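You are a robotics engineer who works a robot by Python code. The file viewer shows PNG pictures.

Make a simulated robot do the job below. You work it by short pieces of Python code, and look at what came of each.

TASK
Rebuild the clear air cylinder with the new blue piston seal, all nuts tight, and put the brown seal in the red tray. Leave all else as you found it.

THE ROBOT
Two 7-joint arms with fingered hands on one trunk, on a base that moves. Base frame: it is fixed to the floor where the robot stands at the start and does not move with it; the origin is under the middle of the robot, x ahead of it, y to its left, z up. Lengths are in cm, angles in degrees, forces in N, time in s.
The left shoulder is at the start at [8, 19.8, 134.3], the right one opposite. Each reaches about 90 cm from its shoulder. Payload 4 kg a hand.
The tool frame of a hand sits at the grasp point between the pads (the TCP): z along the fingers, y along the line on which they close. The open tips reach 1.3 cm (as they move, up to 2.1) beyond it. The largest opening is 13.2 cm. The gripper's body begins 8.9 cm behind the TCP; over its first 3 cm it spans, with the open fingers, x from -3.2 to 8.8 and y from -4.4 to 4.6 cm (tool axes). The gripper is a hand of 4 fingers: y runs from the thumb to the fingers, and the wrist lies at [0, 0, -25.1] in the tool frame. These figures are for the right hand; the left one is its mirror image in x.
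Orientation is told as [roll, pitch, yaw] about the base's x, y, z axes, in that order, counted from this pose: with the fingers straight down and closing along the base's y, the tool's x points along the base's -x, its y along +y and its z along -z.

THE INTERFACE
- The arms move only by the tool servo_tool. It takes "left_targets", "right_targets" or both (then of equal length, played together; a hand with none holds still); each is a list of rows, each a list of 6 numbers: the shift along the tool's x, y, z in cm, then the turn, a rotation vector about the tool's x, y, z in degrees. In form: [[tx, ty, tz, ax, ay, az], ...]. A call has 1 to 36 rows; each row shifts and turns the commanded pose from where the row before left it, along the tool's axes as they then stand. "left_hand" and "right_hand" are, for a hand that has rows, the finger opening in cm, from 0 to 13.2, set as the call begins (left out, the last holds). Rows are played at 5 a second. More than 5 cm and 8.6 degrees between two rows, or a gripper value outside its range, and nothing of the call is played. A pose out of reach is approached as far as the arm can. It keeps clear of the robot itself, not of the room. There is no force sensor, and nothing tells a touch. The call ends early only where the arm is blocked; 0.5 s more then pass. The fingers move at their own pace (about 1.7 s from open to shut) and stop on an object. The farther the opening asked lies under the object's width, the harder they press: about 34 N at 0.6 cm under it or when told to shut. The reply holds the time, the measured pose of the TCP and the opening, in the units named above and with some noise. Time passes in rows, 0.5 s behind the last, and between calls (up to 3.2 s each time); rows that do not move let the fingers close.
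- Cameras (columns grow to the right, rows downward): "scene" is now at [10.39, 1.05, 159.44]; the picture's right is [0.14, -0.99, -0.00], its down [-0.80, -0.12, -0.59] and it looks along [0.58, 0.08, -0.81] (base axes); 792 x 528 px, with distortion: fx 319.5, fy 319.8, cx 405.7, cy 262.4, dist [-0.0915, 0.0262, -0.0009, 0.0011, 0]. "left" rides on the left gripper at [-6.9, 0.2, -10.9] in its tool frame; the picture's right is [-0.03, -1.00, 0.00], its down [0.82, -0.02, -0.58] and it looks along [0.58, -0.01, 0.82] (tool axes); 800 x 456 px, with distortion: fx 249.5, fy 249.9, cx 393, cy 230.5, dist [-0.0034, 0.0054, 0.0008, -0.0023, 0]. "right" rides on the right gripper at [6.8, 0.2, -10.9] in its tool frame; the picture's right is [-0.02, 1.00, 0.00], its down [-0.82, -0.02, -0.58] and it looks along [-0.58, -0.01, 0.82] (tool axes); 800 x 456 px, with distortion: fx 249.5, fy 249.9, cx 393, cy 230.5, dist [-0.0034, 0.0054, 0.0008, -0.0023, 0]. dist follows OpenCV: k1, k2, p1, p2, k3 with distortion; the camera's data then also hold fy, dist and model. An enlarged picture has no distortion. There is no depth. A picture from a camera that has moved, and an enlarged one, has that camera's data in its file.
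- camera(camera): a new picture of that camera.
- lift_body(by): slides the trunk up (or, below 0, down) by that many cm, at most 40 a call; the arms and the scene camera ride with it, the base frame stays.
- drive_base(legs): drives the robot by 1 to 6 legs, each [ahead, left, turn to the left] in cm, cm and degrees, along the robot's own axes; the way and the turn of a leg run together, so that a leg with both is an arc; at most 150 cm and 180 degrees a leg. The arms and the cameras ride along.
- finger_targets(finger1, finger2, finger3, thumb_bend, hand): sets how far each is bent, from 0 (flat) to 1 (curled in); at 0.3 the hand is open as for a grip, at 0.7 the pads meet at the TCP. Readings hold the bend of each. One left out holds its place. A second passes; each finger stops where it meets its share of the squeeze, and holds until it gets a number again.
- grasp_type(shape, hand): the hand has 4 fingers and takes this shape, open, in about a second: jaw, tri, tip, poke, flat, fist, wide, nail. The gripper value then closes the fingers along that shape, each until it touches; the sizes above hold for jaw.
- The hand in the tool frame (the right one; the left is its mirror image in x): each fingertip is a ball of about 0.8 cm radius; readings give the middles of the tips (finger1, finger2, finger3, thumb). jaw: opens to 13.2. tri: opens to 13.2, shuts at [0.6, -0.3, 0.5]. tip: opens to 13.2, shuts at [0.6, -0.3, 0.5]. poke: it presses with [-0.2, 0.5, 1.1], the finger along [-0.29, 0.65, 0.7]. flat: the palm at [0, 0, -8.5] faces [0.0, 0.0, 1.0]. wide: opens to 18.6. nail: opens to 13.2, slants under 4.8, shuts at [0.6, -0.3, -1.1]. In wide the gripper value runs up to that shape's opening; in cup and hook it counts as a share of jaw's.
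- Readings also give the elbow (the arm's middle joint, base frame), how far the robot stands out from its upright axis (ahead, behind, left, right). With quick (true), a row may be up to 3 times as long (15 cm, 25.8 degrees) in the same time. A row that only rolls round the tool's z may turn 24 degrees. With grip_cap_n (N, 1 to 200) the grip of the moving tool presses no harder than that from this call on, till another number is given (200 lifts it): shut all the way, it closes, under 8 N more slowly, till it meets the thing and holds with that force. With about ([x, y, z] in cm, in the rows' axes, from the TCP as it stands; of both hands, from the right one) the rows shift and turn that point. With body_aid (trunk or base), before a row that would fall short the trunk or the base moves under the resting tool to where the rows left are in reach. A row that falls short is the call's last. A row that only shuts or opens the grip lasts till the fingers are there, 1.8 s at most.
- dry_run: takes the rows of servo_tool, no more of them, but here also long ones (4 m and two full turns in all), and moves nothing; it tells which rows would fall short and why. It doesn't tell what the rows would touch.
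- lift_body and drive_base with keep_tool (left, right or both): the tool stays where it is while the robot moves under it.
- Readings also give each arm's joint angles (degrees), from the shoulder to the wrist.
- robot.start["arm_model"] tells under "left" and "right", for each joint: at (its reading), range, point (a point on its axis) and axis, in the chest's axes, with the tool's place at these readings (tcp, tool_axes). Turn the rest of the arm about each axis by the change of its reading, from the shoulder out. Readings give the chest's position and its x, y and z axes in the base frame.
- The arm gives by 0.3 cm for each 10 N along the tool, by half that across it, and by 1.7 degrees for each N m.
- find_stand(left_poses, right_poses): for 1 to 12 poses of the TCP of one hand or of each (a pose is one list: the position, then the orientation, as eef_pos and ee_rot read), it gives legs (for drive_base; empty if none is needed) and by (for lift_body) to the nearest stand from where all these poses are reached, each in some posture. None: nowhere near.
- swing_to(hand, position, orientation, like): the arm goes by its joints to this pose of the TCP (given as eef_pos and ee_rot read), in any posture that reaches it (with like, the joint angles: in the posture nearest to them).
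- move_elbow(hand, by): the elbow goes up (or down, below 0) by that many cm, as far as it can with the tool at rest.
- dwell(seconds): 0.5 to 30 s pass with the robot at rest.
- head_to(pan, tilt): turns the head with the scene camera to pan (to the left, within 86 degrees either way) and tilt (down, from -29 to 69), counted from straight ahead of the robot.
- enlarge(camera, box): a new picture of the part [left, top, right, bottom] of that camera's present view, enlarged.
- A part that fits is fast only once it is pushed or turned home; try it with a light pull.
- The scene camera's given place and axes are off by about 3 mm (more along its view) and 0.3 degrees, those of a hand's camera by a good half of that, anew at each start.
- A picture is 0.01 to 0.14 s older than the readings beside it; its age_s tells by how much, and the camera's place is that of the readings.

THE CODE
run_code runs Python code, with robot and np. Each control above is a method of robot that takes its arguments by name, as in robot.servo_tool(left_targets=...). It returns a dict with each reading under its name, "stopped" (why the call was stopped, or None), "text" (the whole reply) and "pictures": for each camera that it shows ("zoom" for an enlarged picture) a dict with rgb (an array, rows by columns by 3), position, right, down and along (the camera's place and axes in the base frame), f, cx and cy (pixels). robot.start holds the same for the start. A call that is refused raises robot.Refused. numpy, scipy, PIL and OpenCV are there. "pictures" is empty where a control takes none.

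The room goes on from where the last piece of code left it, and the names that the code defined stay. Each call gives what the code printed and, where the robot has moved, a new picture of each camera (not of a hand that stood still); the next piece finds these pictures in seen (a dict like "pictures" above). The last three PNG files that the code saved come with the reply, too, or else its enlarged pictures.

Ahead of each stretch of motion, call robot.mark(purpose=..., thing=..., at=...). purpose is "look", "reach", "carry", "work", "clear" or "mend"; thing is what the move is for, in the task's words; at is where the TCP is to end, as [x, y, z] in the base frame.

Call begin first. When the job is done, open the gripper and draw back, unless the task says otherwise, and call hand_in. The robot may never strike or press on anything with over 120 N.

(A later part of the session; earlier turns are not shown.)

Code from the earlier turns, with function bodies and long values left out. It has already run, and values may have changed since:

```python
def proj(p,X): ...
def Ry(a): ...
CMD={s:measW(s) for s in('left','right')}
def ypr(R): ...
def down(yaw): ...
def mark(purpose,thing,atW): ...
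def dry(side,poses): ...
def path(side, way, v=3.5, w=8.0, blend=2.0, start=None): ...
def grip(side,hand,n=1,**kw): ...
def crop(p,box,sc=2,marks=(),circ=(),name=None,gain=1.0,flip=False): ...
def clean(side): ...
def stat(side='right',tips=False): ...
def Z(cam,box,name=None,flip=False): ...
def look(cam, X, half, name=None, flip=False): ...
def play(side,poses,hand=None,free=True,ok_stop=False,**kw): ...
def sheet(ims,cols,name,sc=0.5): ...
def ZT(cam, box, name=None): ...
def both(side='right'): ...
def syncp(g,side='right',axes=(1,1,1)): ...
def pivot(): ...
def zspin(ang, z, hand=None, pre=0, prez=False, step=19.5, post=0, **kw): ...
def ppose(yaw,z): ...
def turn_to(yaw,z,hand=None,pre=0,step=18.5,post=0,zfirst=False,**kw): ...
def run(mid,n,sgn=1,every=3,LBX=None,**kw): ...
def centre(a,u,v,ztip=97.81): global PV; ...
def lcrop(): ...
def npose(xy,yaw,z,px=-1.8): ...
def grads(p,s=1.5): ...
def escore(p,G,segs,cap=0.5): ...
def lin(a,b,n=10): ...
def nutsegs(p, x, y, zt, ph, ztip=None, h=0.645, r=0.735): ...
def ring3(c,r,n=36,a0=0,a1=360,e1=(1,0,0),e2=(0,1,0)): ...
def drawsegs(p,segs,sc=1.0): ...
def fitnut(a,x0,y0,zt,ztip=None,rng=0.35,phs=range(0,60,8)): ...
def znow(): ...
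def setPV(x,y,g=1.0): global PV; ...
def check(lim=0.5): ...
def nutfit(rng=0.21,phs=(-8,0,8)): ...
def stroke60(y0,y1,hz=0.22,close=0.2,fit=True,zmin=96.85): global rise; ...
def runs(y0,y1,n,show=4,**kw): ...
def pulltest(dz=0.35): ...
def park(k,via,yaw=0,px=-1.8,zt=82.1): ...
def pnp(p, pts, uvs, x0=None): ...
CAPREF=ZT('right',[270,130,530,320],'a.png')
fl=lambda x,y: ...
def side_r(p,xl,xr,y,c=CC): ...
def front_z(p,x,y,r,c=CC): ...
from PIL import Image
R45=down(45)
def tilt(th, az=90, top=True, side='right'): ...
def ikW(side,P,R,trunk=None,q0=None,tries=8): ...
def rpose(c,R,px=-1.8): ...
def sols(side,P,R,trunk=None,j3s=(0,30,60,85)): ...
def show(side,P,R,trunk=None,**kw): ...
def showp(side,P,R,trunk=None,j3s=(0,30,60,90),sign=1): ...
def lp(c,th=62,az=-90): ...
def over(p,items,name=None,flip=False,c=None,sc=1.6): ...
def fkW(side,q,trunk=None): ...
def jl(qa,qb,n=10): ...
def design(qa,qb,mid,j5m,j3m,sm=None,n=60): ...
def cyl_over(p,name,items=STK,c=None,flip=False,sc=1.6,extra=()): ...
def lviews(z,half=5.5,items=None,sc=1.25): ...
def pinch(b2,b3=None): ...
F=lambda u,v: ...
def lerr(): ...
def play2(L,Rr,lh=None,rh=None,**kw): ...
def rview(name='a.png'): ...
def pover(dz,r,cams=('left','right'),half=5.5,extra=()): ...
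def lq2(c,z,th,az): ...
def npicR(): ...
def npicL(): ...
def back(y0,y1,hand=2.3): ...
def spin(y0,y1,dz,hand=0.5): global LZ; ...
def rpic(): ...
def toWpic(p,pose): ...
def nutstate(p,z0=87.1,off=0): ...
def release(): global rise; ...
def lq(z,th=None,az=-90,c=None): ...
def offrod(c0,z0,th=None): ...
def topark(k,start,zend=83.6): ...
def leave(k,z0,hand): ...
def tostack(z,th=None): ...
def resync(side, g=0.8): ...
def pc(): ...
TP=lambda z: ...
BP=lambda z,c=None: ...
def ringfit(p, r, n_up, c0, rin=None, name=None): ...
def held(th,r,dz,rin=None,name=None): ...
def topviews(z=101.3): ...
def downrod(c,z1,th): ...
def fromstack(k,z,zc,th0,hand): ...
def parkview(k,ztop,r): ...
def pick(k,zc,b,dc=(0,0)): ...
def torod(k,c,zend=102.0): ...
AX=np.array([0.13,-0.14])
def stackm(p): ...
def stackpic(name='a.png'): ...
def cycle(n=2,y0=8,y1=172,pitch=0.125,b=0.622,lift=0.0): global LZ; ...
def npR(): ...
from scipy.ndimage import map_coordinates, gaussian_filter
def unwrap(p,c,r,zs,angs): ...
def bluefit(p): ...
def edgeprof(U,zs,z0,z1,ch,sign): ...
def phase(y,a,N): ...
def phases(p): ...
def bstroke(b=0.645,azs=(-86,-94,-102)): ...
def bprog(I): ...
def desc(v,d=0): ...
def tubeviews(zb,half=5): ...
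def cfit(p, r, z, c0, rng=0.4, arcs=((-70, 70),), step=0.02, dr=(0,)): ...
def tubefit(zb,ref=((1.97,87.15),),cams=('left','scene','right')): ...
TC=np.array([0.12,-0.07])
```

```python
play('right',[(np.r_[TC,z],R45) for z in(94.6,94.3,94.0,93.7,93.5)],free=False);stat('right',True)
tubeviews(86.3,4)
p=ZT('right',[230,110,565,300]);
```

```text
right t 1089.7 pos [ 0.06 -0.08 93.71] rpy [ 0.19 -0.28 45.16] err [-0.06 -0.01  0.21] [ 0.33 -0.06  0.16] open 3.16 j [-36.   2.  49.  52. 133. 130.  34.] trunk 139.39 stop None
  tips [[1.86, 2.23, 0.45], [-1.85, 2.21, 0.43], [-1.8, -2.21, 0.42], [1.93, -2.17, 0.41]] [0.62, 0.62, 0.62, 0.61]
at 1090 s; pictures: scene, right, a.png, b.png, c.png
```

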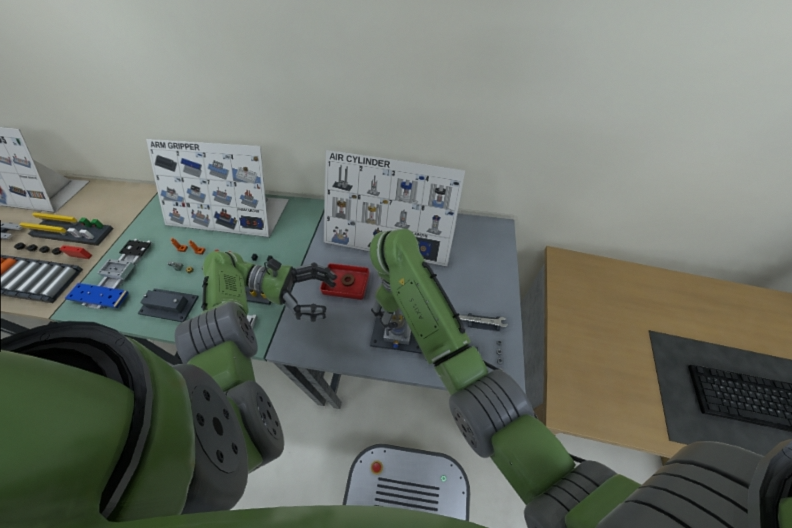

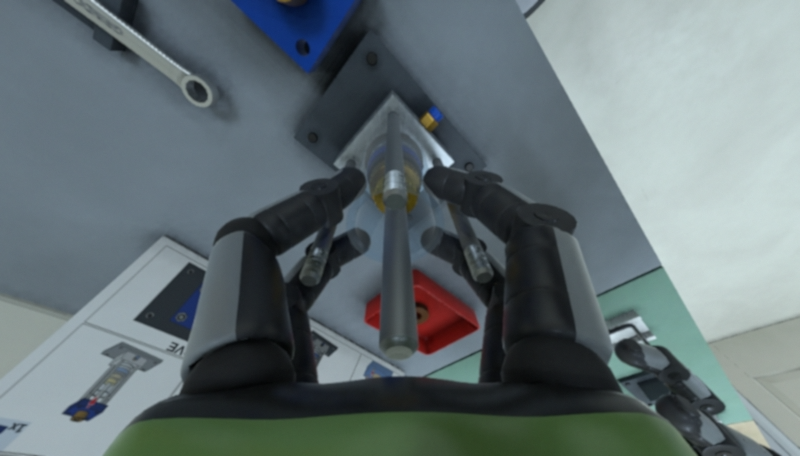

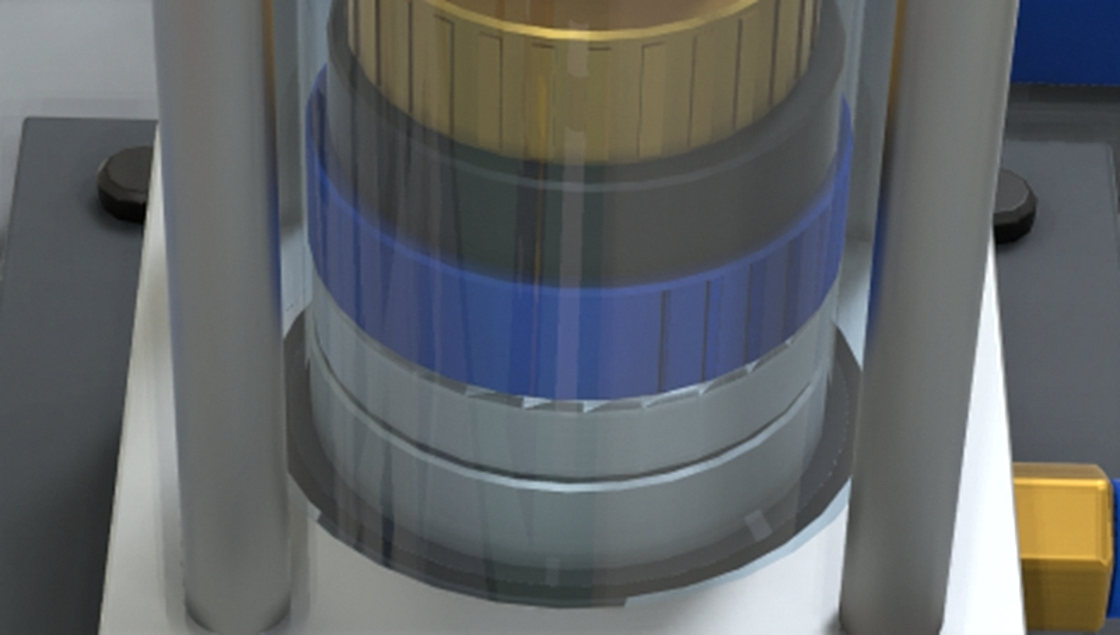

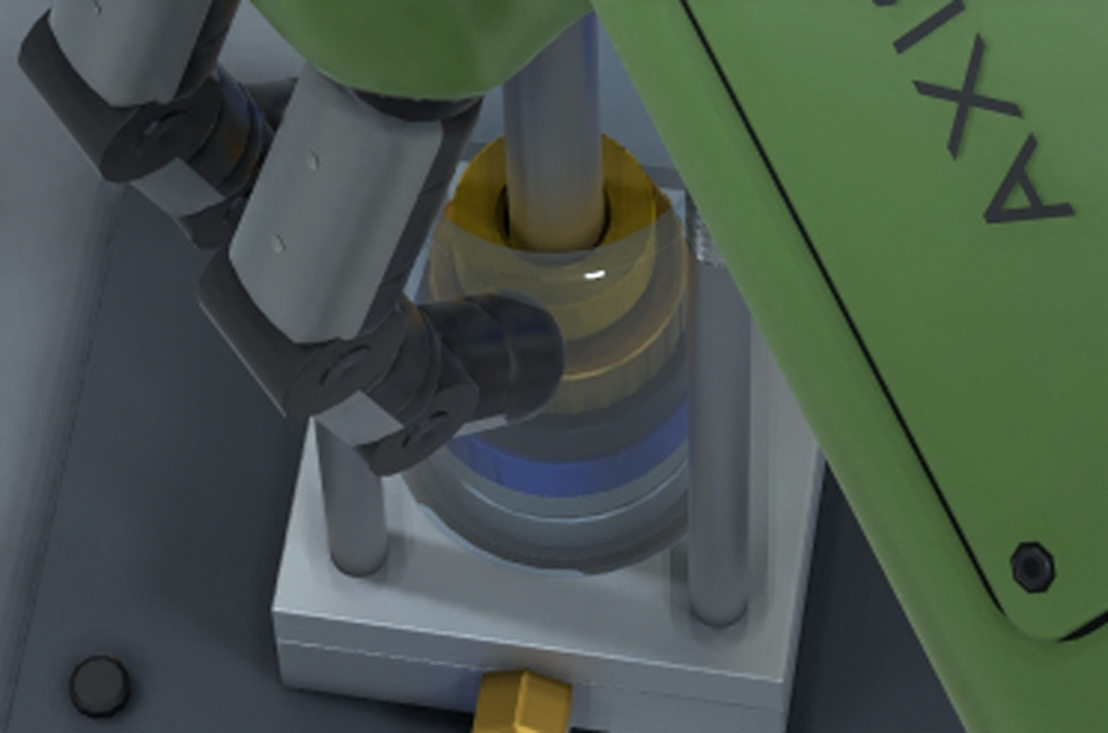

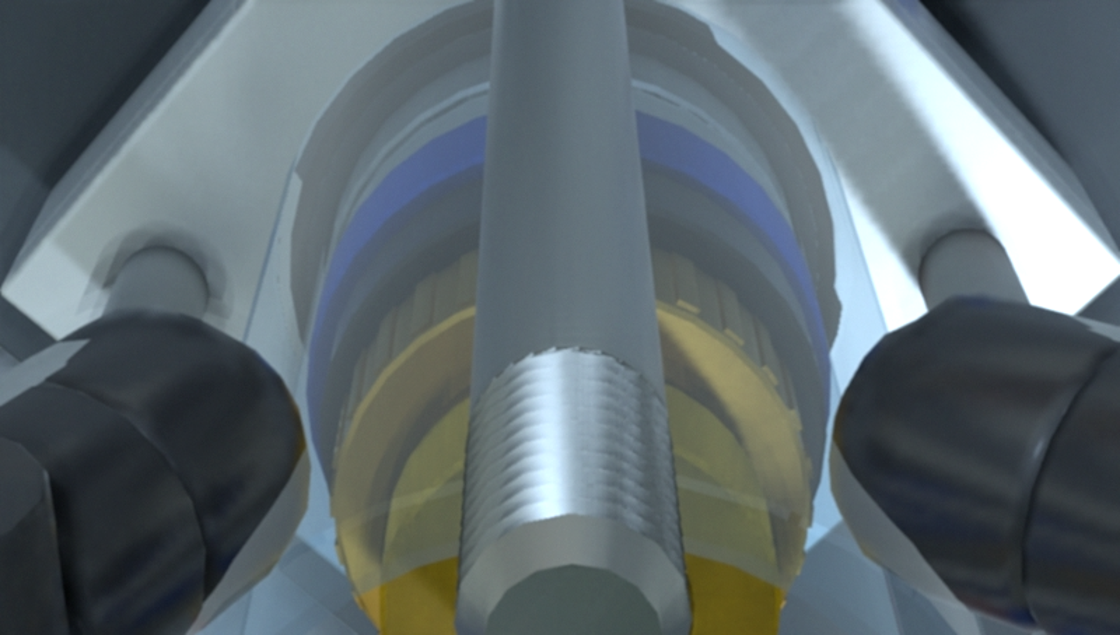

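```python
mark('clear','clear tube',np.r_[TC,103])
play('right',[(np.r_[TC,93.7],R45)],hand=6.0,free=False);stat('right',True)
CP=np.array([-3.58,-11.9])
ps=path('right',[(np.r_[TC,103.4],R45),(np.array([-2.2,-7,103.2]),down(66)),(np.r_[CP,96],down(90)),(np.r_[CP,86.6],down(90))],v=3,w=6,blend=1.5)
print([(tuple(np.round(p[0],1).tolist()),round(ypr(p[1])[2])) for p in ps]);dry('right',ps)
```

```text
right t 1090.4 pos [ 0.1  -0.11 93.72] rpy [ 0.21 -0.23 45.17] err [-0.02 -0.04  0.02] [ 0.31 -0.01  0.17] open 3.58 j [-36.   2.  50.  52. 133. 130.  34.] trunk 139.36 stop None
  tips [[1.86, 2.5, 0.52], [-1.81, 2.49, 0.46], [-1.78, -2.53, 0.51], [1.86, -2.42, 0.56]] [0.6, 0.6, 0.6, 0.59]
[((0.1, -0.1, 94.6), 45), ((0.1, -0.1, 97.2), 45), ((0.1, -0.1, 100.1), 45), ((0.0, -0.3, 102.6), 46), ((-0.4, -1.7, 103.4), 50), ((-1.1, -3.6, 103.3), 56), ((-1.7, -5.5, 103.2), 61), ((-2.2, -7.2, 102.7), 67), ((-2.6, -8.4, 101.1), 73), ((-2.9, -9.6, 99.4), 79), ((-3.3, -10.8, 97.7), 84), ((-3.5, -11.7, 95.7), 89), ((-3.6, -11.9, 93.0), 90), ((-3.6, -11.9, 90.1), 90), ((-3.6, -11.9, 87.5), 90), ((-3.6, -11.9, 86.6), 90)]
every row is in reach
at 1091 s; pictures: scene, right
```

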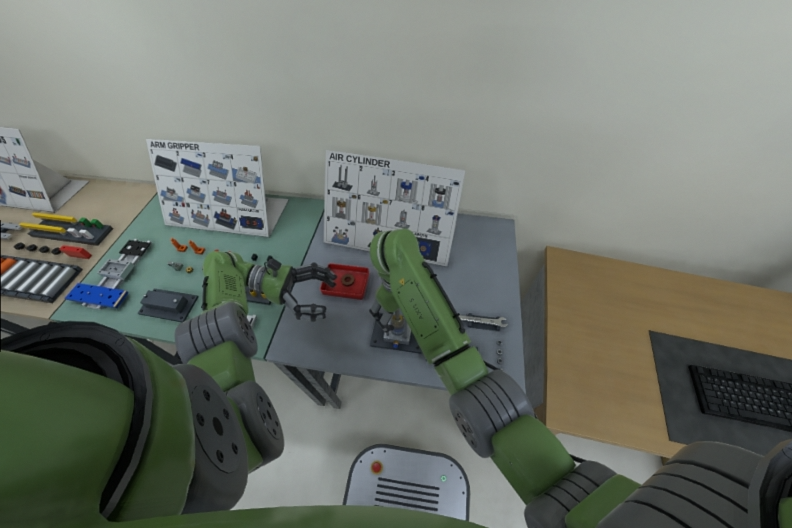

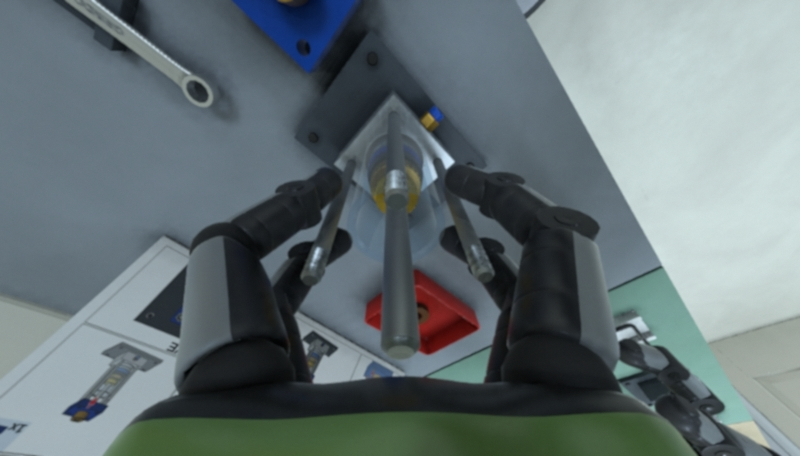

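```python
play('right',ps[:5],free=False)
mark('reach','blue end cap',np.r_[CP,84.0])
play('right',ps[5:],hand=8.4);stat('right',True)
p=Z('right',[230,90,565,280]);P,R=clean('right')
sq=np.array([[1,1],[1,-1],[-1,-1],[-1,1],[1,1]])*3.35
crop(p,(0,0,800,p['rgb'].shape[0]),1.4,circ=[proj(p,np.c_[sq+P[:2],np.full(5,84.3)])],name='a.png')
look('left',np.r_[AX,92],9,'b.png')
```

```text
right t 1094.9 pos [ -3.68 -11.92  86.62] rpy [ 0.31  0.01 89.81] err [-0.07 -0.01  0.02] [-0.01  0.23 -0.14] open 8.06 j [-25. -22.  61.  55. 142. 116. -13.] trunk 139.61 stop None
  tips [[1.83, 4.9, 0.53], [-1.82, 5.01, 0.52], [-1.89, -4.99, 0.58], [1.86, -4.93, 0.57]] [0.45, 0.45, 0.45, 0.47]
at 1095 s; pictures: scene, right, a.png, b.png
```

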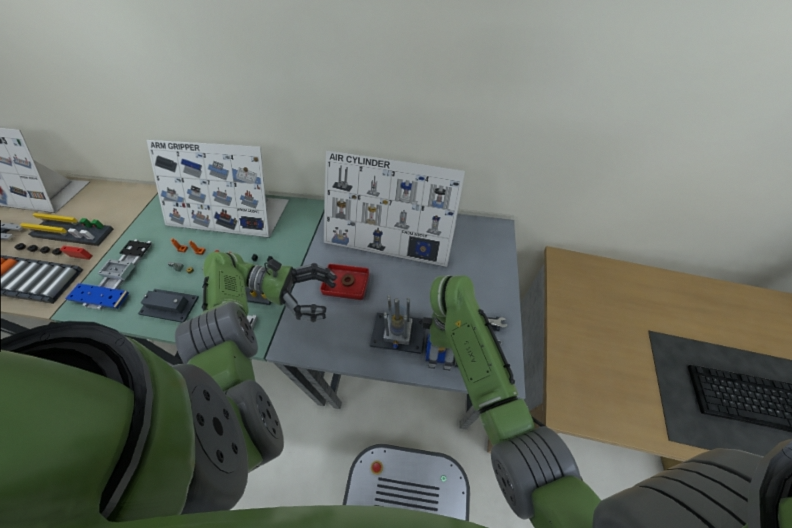

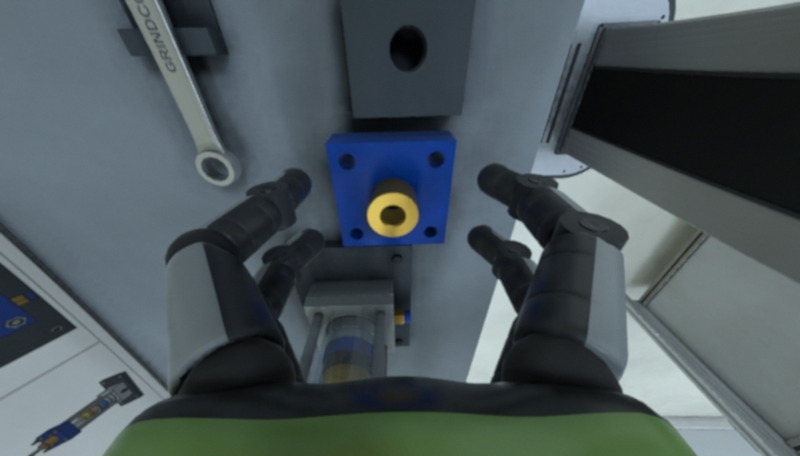

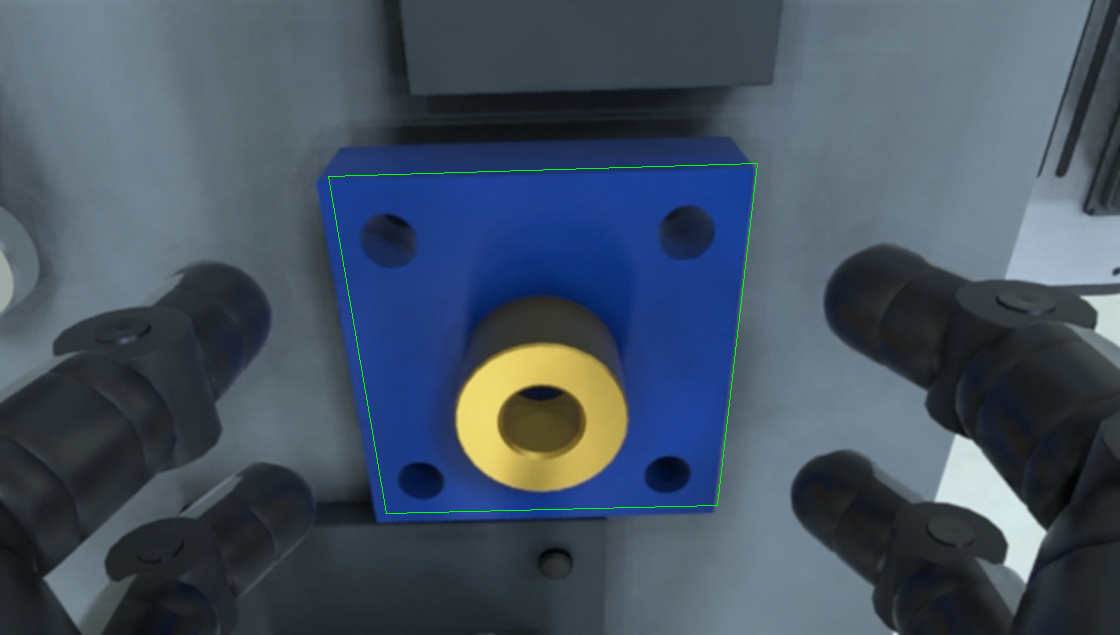

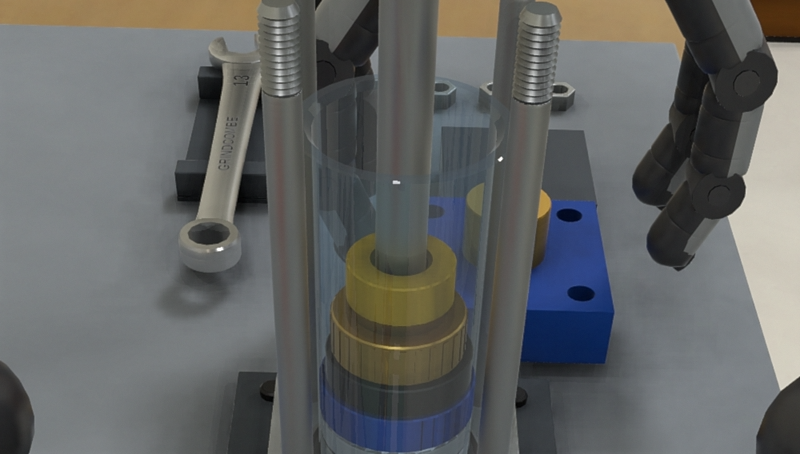

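```python
CP=np.array([-3.53,-11.83])
play('right',[(np.r_[CP,z],down(90)) for z in(85.4,84.4,84.0)],free=False)
grip('right',5.9,1,grip_cap_n=200);stat('right',True)
print(CAPREF['f'],CAPREF['cx'],CAPREF['cy'])
p=ZT('right',[232,130,567,320]);print(p['f'],p['cx'],p['cy']);sheet([CAPREF['rgb'],p['rgb']],1,'a.png',1.0)
```

```text
right t 1097.1 pos [ -3.46 -11.97  84.01] rpy [-0.11  0.02 89.76] err [ 0.07 -0.14  0.01] [-0.02 -0.11 -0.24] open 6.11 j [-25. -20.  57.  54. 144. 110. -10.] trunk 139.61 stop None
  tips [[1.84, 3.95, 0.46], [-1.86, 3.9, 0.53], [-1.77, -3.83, 0.5], [1.79, -3.85, 0.5]] [0.52, 0.52, 0.52, 0.51]
595.8 381.8 240.5
595.0 382.4 240.6
at 1097 s; pictures: scene, right, a.png
```

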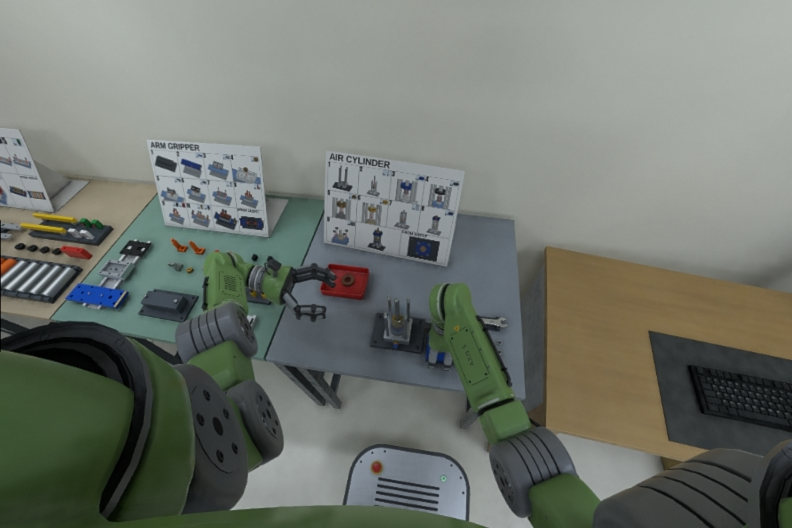

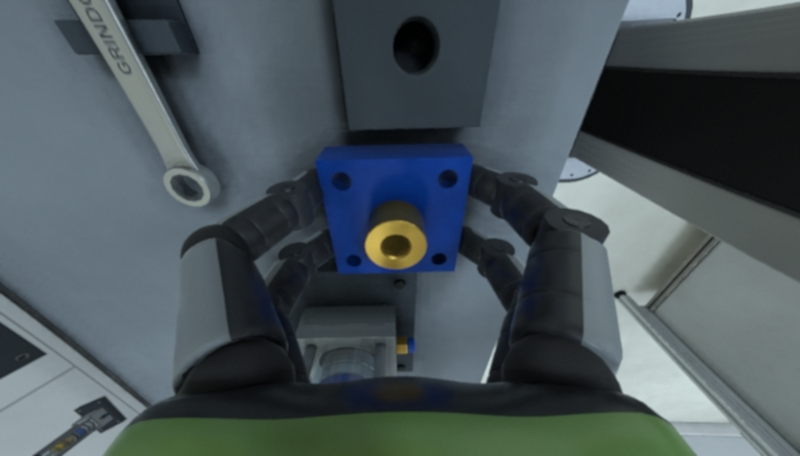

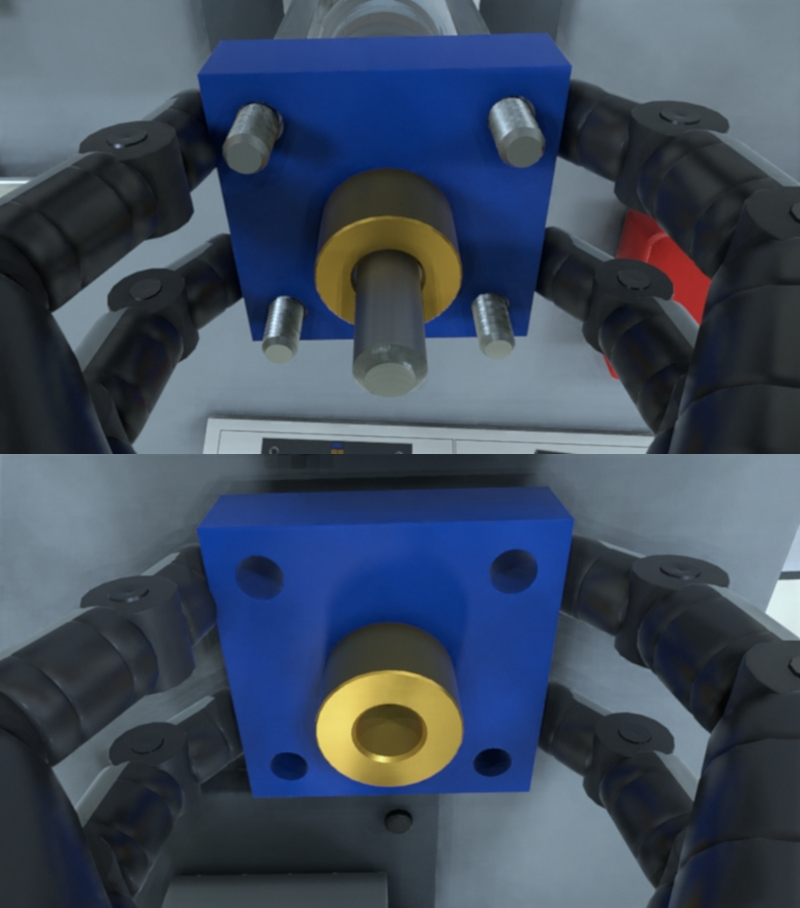

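```python
CT=np.array([0.13,-0.12])
ps=path('right',[(np.r_[CP,89],down(90)),(np.array([-3.3,-11,99.5]),down(52)),(np.array([-2.2,-7.4,104.5]),down(24)),(np.r_[CT,104.8],down(0)),(np.r_[CT,103.75],down(0))],v=2.8,w=7,blend=1.5)
print([(tuple(np.round(p[0],1).tolist()),round(ypr(p[1])[2])) for p in ps]);dry('right',ps)
```

```text
[((-3.5, -11.8, 84.9), 90), ((-3.5, -11.8, 87.3), 90), ((-3.5, -11.8, 89.7), 87), ((-3.5, -11.6, 91.6), 81), ((-3.4, -11.5, 93.5), 74), ((-3.4, -11.3, 95.4), 67), ((-3.3, -11.2, 97.3), 60), ((-3.3, -11.0, 99.1), 53), ((-3.1, -10.3, 100.5), 47), ((-2.8, -9.4, 101.7), 40), ((-2.6, -8.5, 102.9), 33), ((-2.3, -7.6, 104.0), 26), ((-1.7, -6.0, 104.6), 19), ((-1.1, -3.9, 104.6), 13), ((-0.4, -1.9, 104.7), 6), ((0.0, -0.4, 104.3), 1), ((0.1, -0.1, 103.8), 0)]
every row is in reach
at 1097 s; pictures: scene
```

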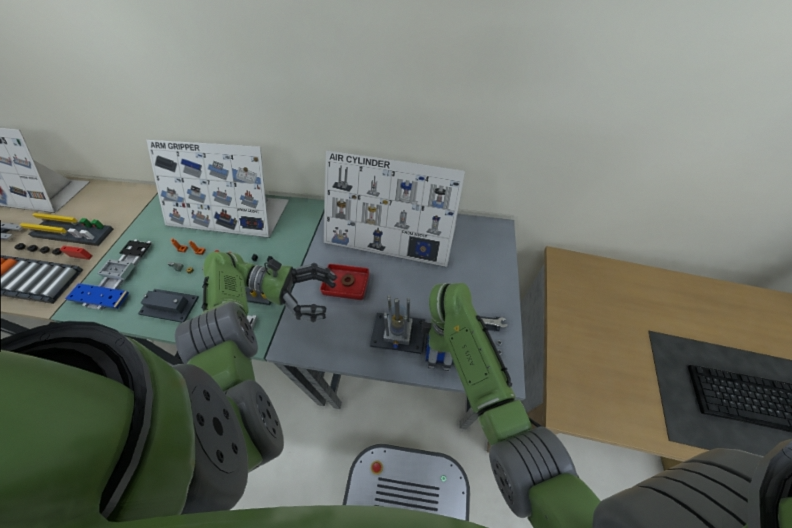

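```python
mark('carry','blue end cap',np.r_[CT,96.2])
ps[-1]=(np.r_[CT,103.6],down(0));ps.append((np.r_[CT,103.3],down(0)))
play('right',ps,free=False);stat('right',True)
def capviews(z,half=5.5):
    pl=look('left',np.r_[CT,z],half);crop(pl,(0,0,800,pl['rgb'].shape[0]),1.4,name='a.png',gain=1.2)
    psn=look('scene',np.r_[CT,z],half+1);crop(psn,(0,0,792,psn['rgb'].shape[0]),1.4,name='b.png',gain=1.4)
    pr=ZT('right',[300,130,490,290]);crop(pr,(0,0,pr['rgb'].shape[1],pr['rgb'].shape[0]),2,name='c.png',gain=1.3);return pl,psn,pr
V=capviews(100.3)
```

```text
right t 1101.1 pos [  0.2   -0.2  103.26] rpy [ 0.18  0.09 -0.33] err [ 0.07 -0.08 -0.04] [ 0.18  0.08 -0.33] open 6.2 j [-36.   5.  56.  56. 110. 160.  56.] trunk 139.63 stop None
  tips [[1.84, 3.95, 0.46], [-1.86, 3.9, 0.53], [-1.77, -3.83, 0.5], [1.79, -3.85, 0.5]] [0.51, 0.51, 0.51, 0.51]
at 1101 s; pictures: scene, right, a.png, b.png, c.png
```

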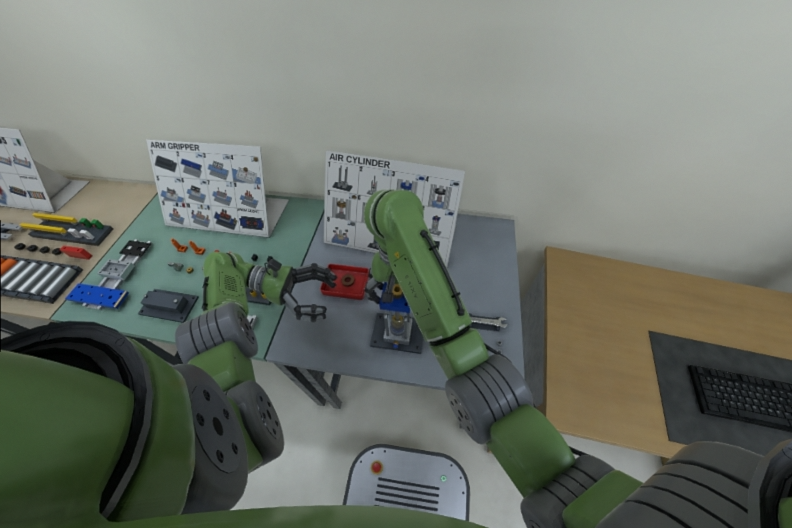

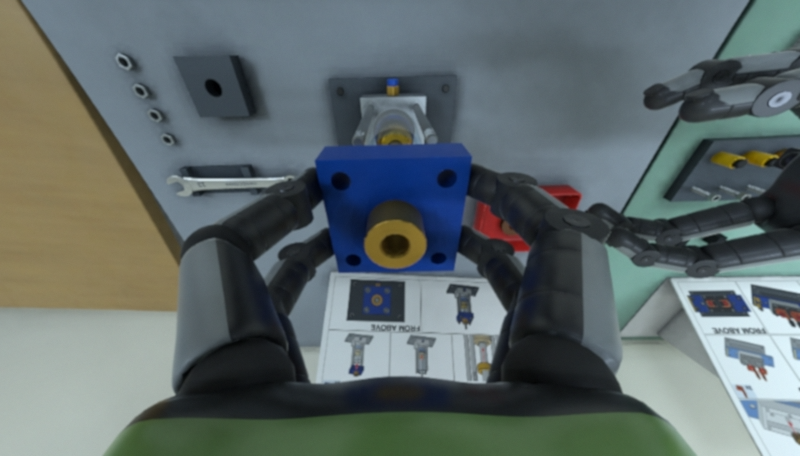

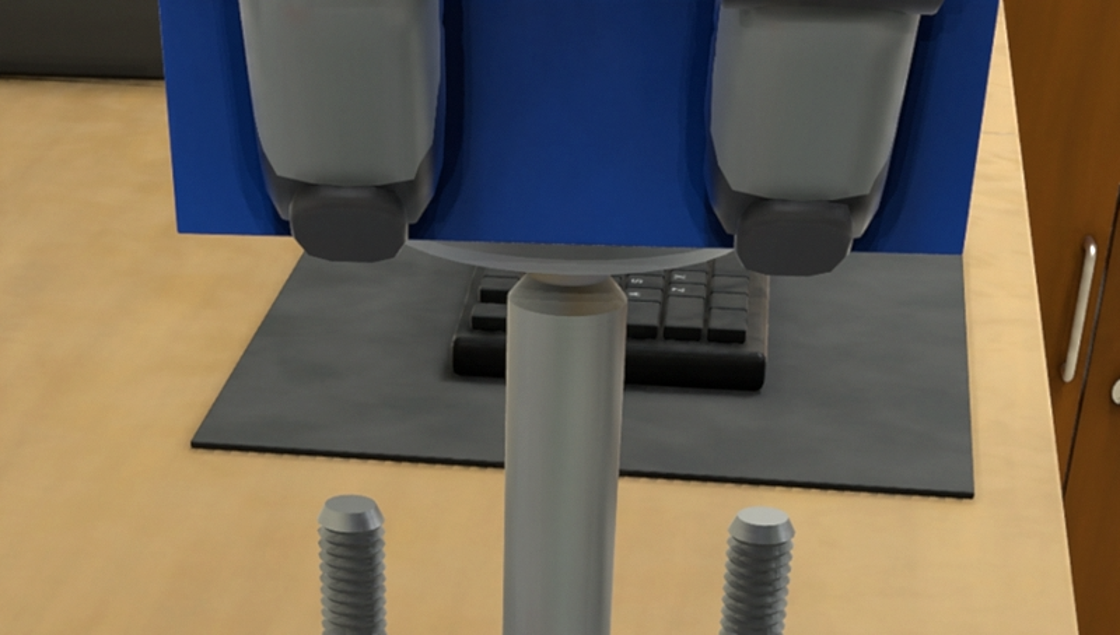

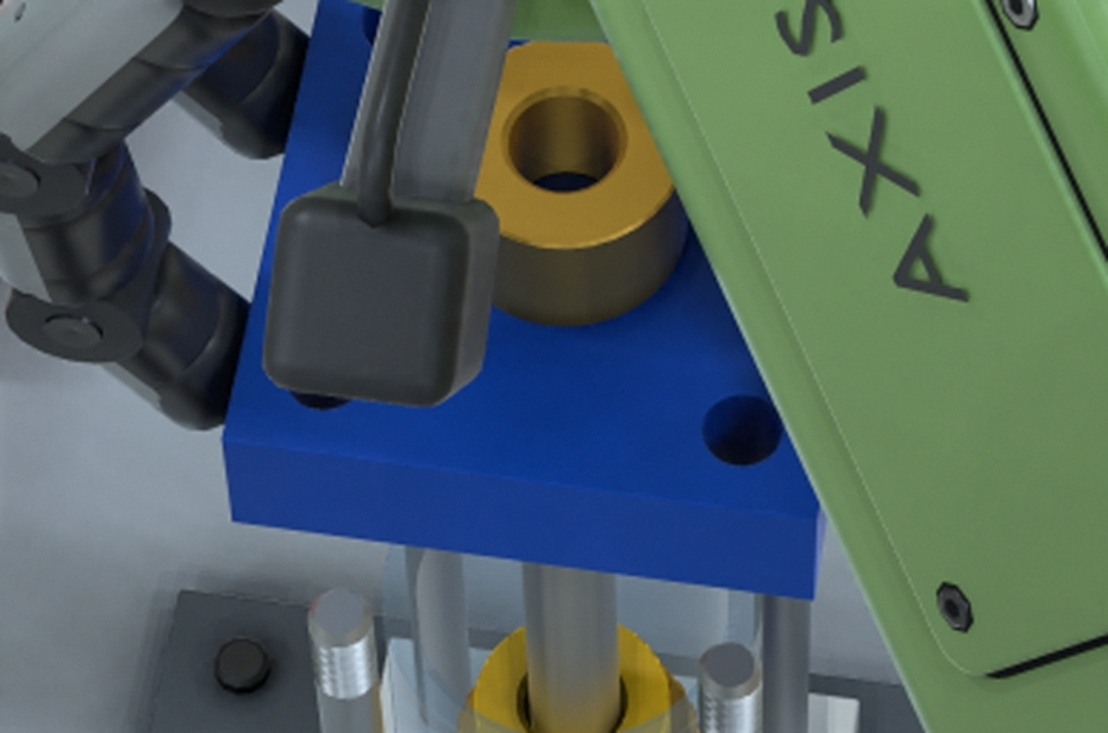

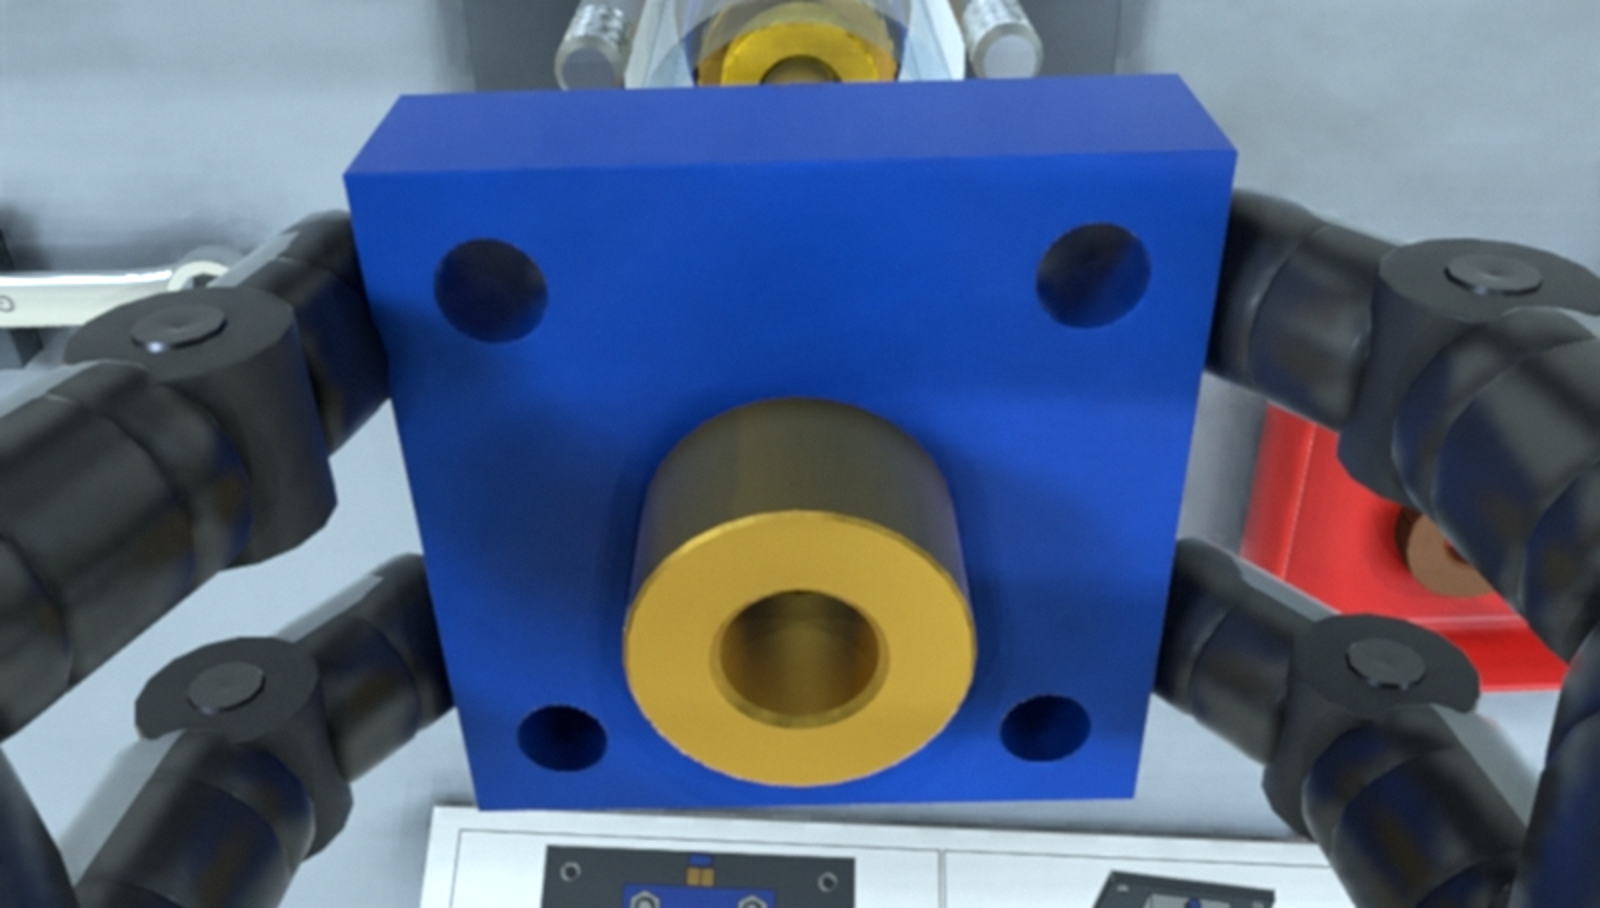

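```python
CT=np.array([0.12,-0.06]);RC_=down(0.6)
play('right',[(np.r_[CT,z],RC_) for z in(103.1,102.7,102.3,101.8)],free=False);stat('right')
e=both()-CMD['right'][0]
if e[2]<0.25:
    play('right',[(np.r_[CT,z],RC_) for z in(101.0,100.3,99.85)],free=False);stat('right',True)
V=capviews(97.6)
```

```text
right t 1102.3 pos [  0.16  -0.19 101.88] rpy [0.08 0.27 0.44] err [ 0.04 -0.13  0.08] [ 0.08  0.27 -0.16] open 6.2 j [-36.   4.  56.  55. 116. 152.  62.] trunk 139.86 stop None
right t 1103.3 pos [ 0.19 -0.09 99.88] rpy [0.12 0.17 0.44] err [ 0.07 -0.03  0.03] [ 0.12  0.17 -0.16] open 6.2 j [-36.   4.  51.  58. 120. 148.  65.] trunk 139.86 stop None
  tips [[1.84, 3.95, 0.46], [-1.86, 3.9, 0.53], [-1.77, -3.83, 0.5], [1.79, -3.85, 0.5]] [0.51, 0.51, 0.51, 0.51]
at 1103 s; pictures: scene, right, a.png, b.png, c.png
```

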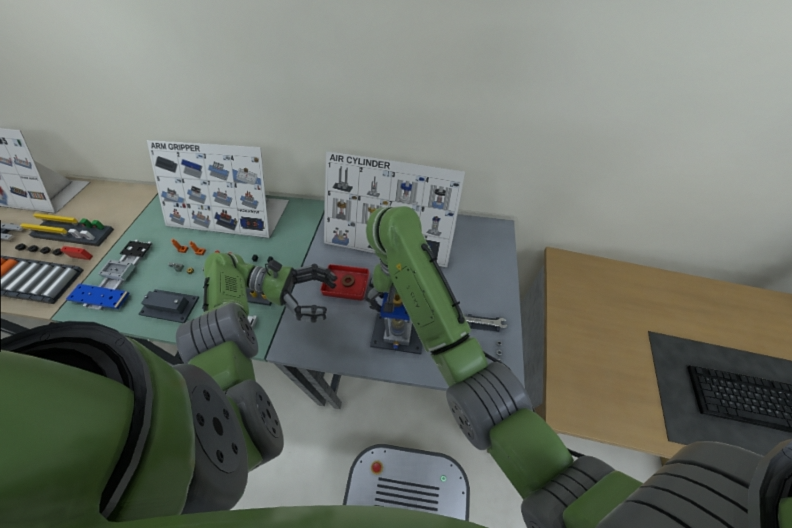

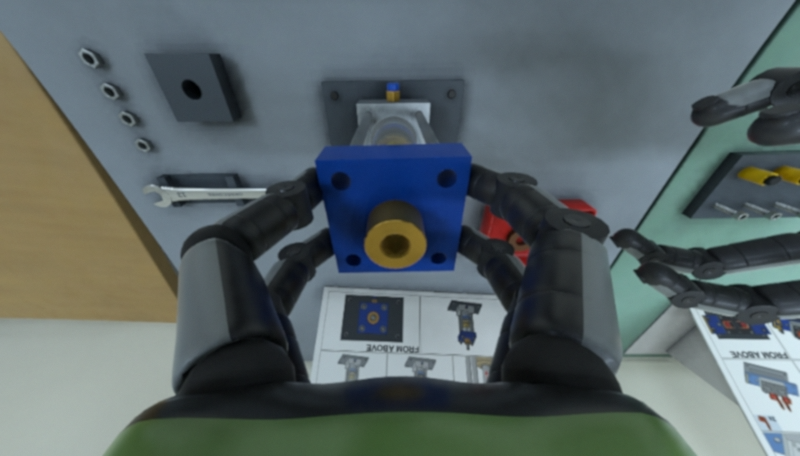

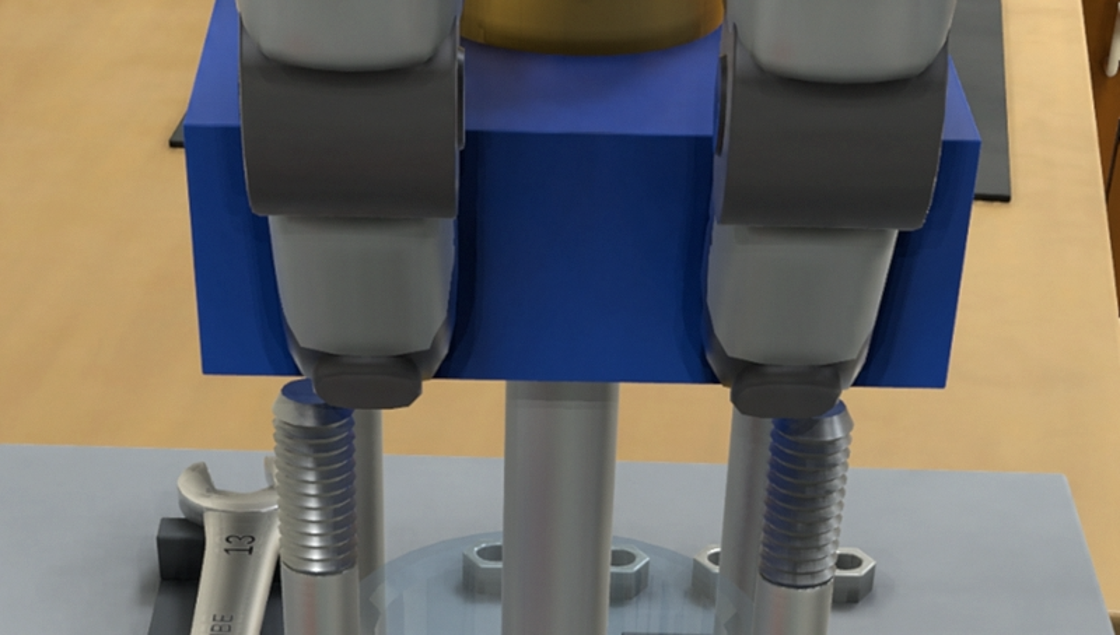

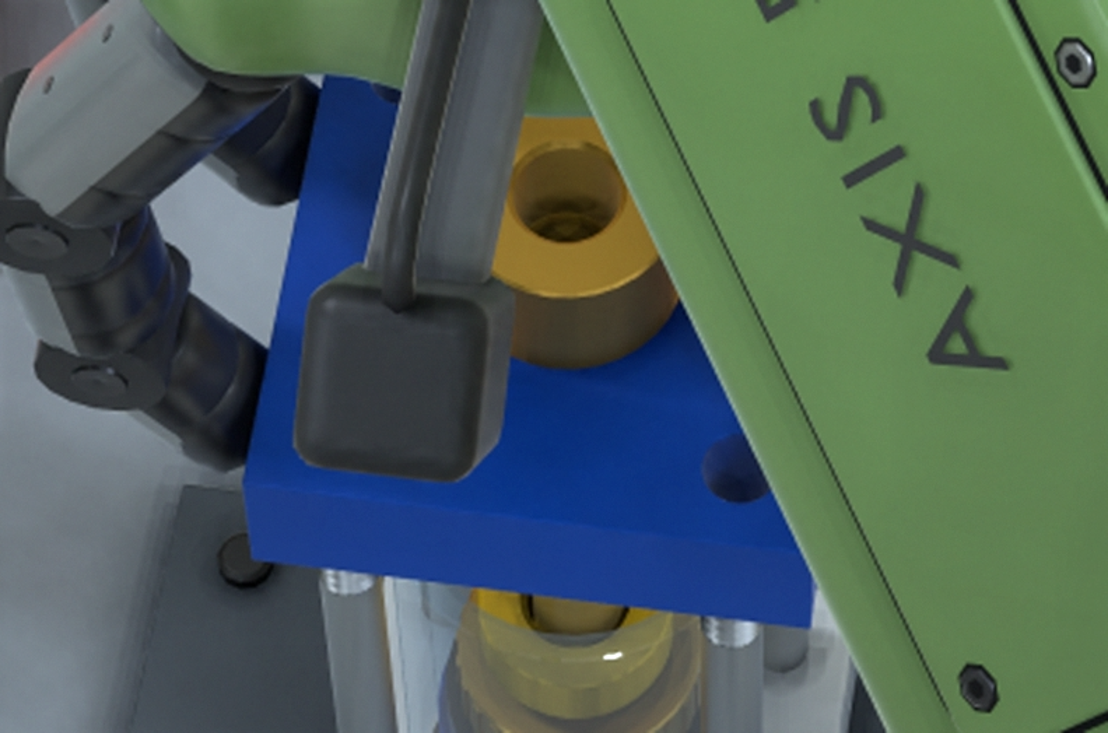

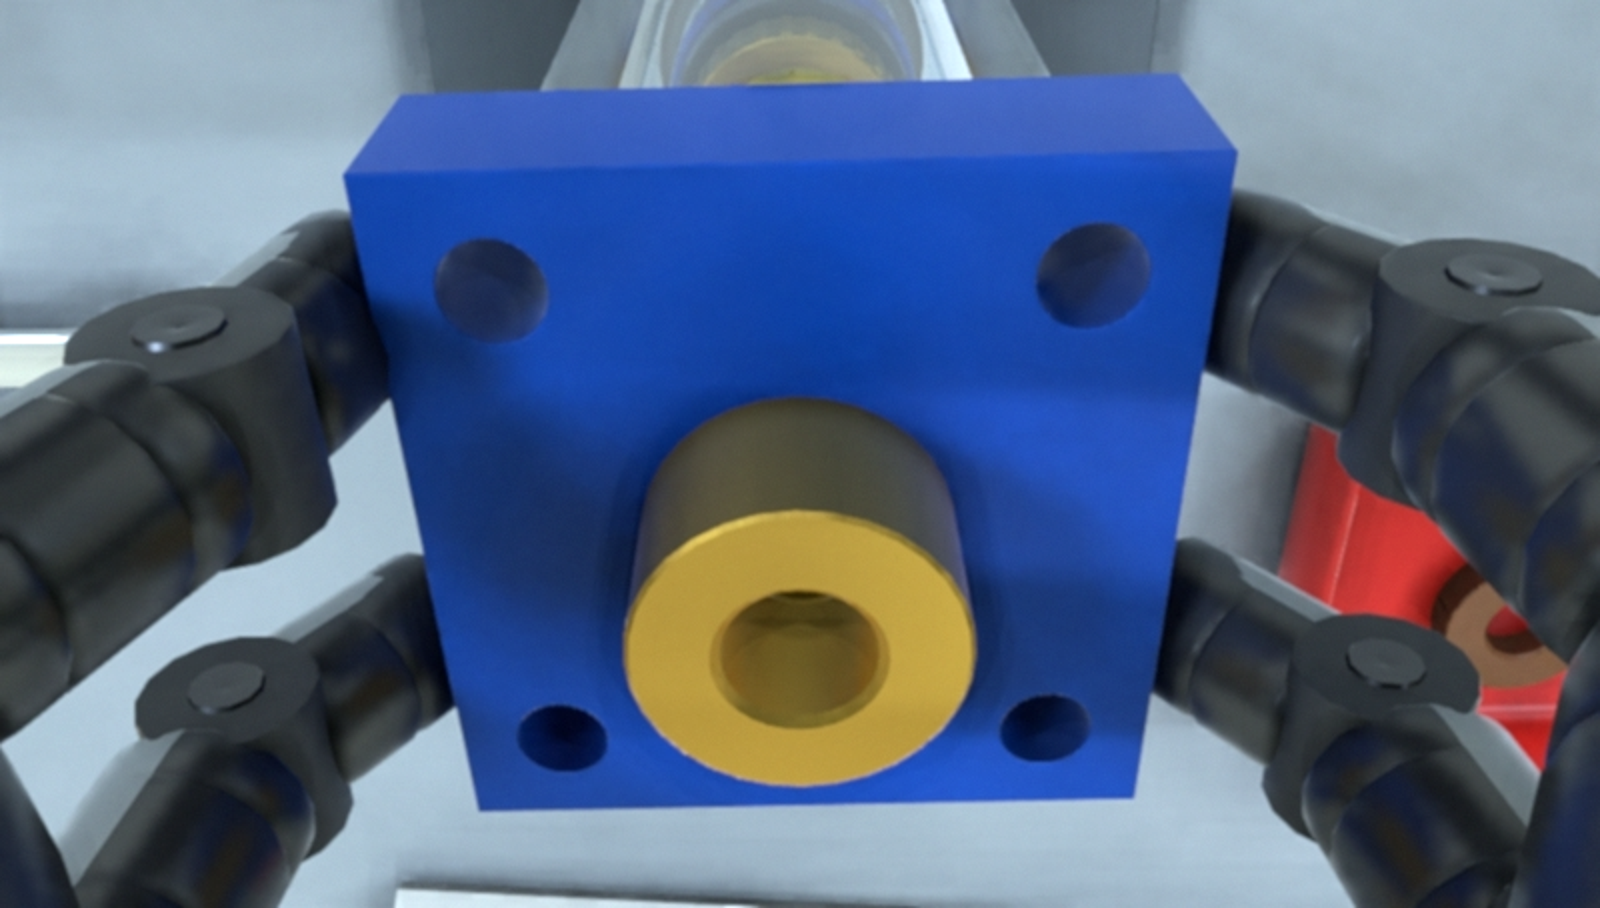

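```python
pr=Z('right',[305,70,490,175]);Image.fromarray(pr['rgb']).resize((1600,pr['rgb'].shape[0]*2),Image.BICUBIC).save('a.png')
print(pr['position'])
```

```text
[ -6.78  -0.11 110.9 ]
at 1103 s; pictures: a.png
```

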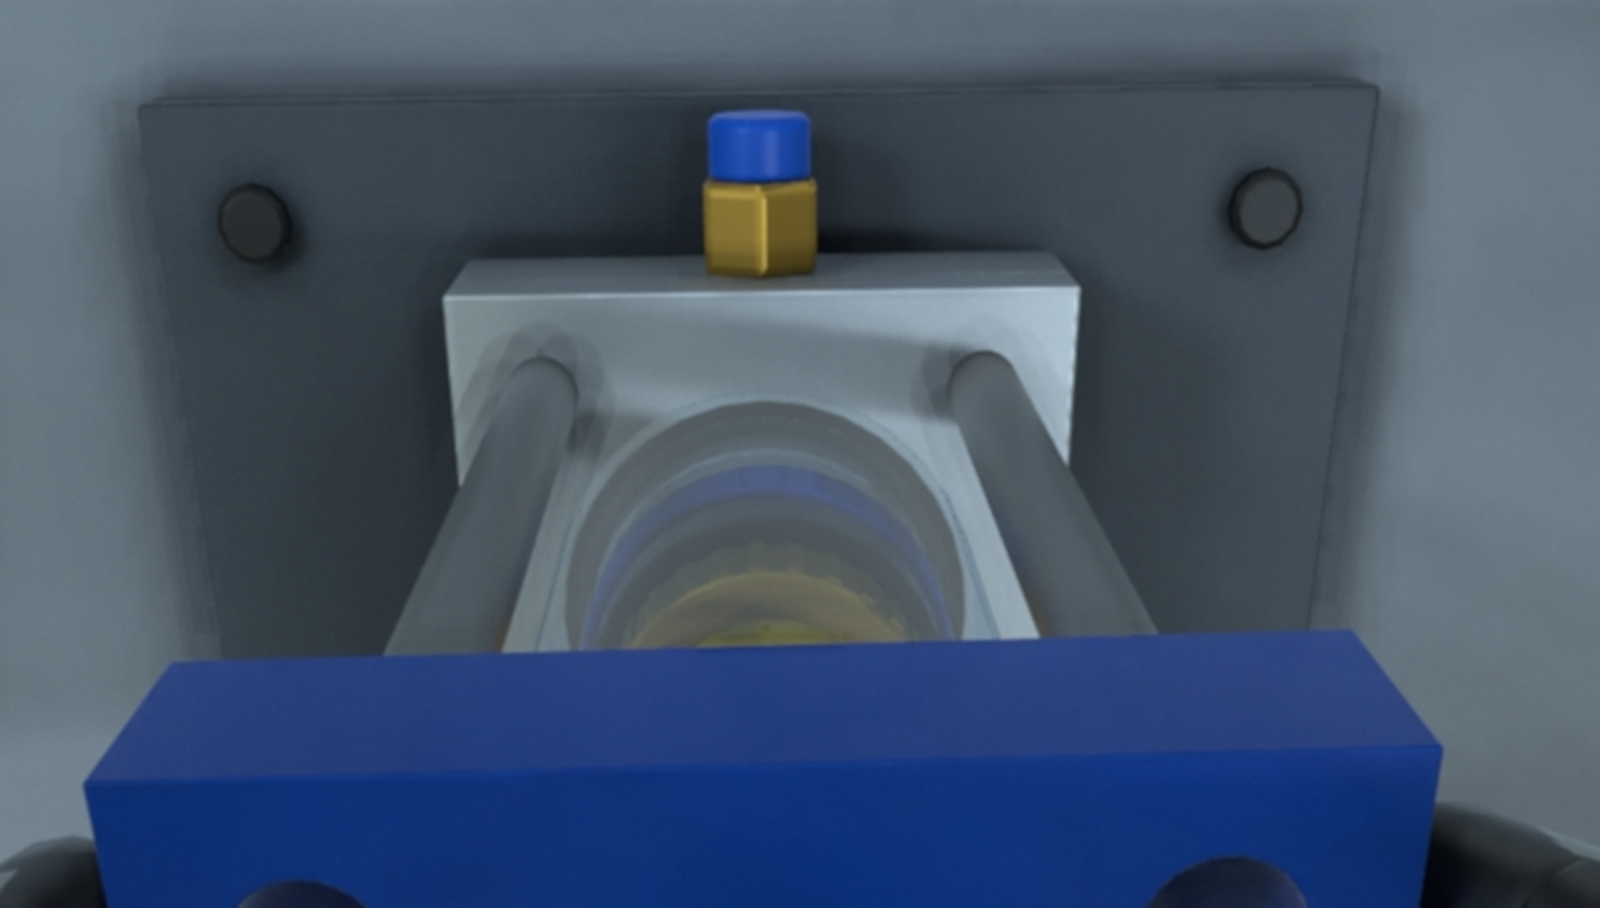

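```python
CT=np.array([0.16,-0.04]);RC_=down(-0.15)
play('right',[(np.r_[CT,z],RC_) for z in(99.75,99.55,99.35,99.1,98.8)],free=False);stat('right')
V=capviews(97.2)
```

```text
right t 1104.6 pos [ 0.23 -0.24 98.93] rpy [ 0.14  0.04 -0.3 ] err [ 0.07 -0.2   0.13] [ 0.14  0.04 -0.15] open 6.2 j [-36.   5.  48.  59. 121. 146.  68.] trunk 139.86 stop None
at 1105 s; pictures: scene, right, a.png, b.png, c.png
```

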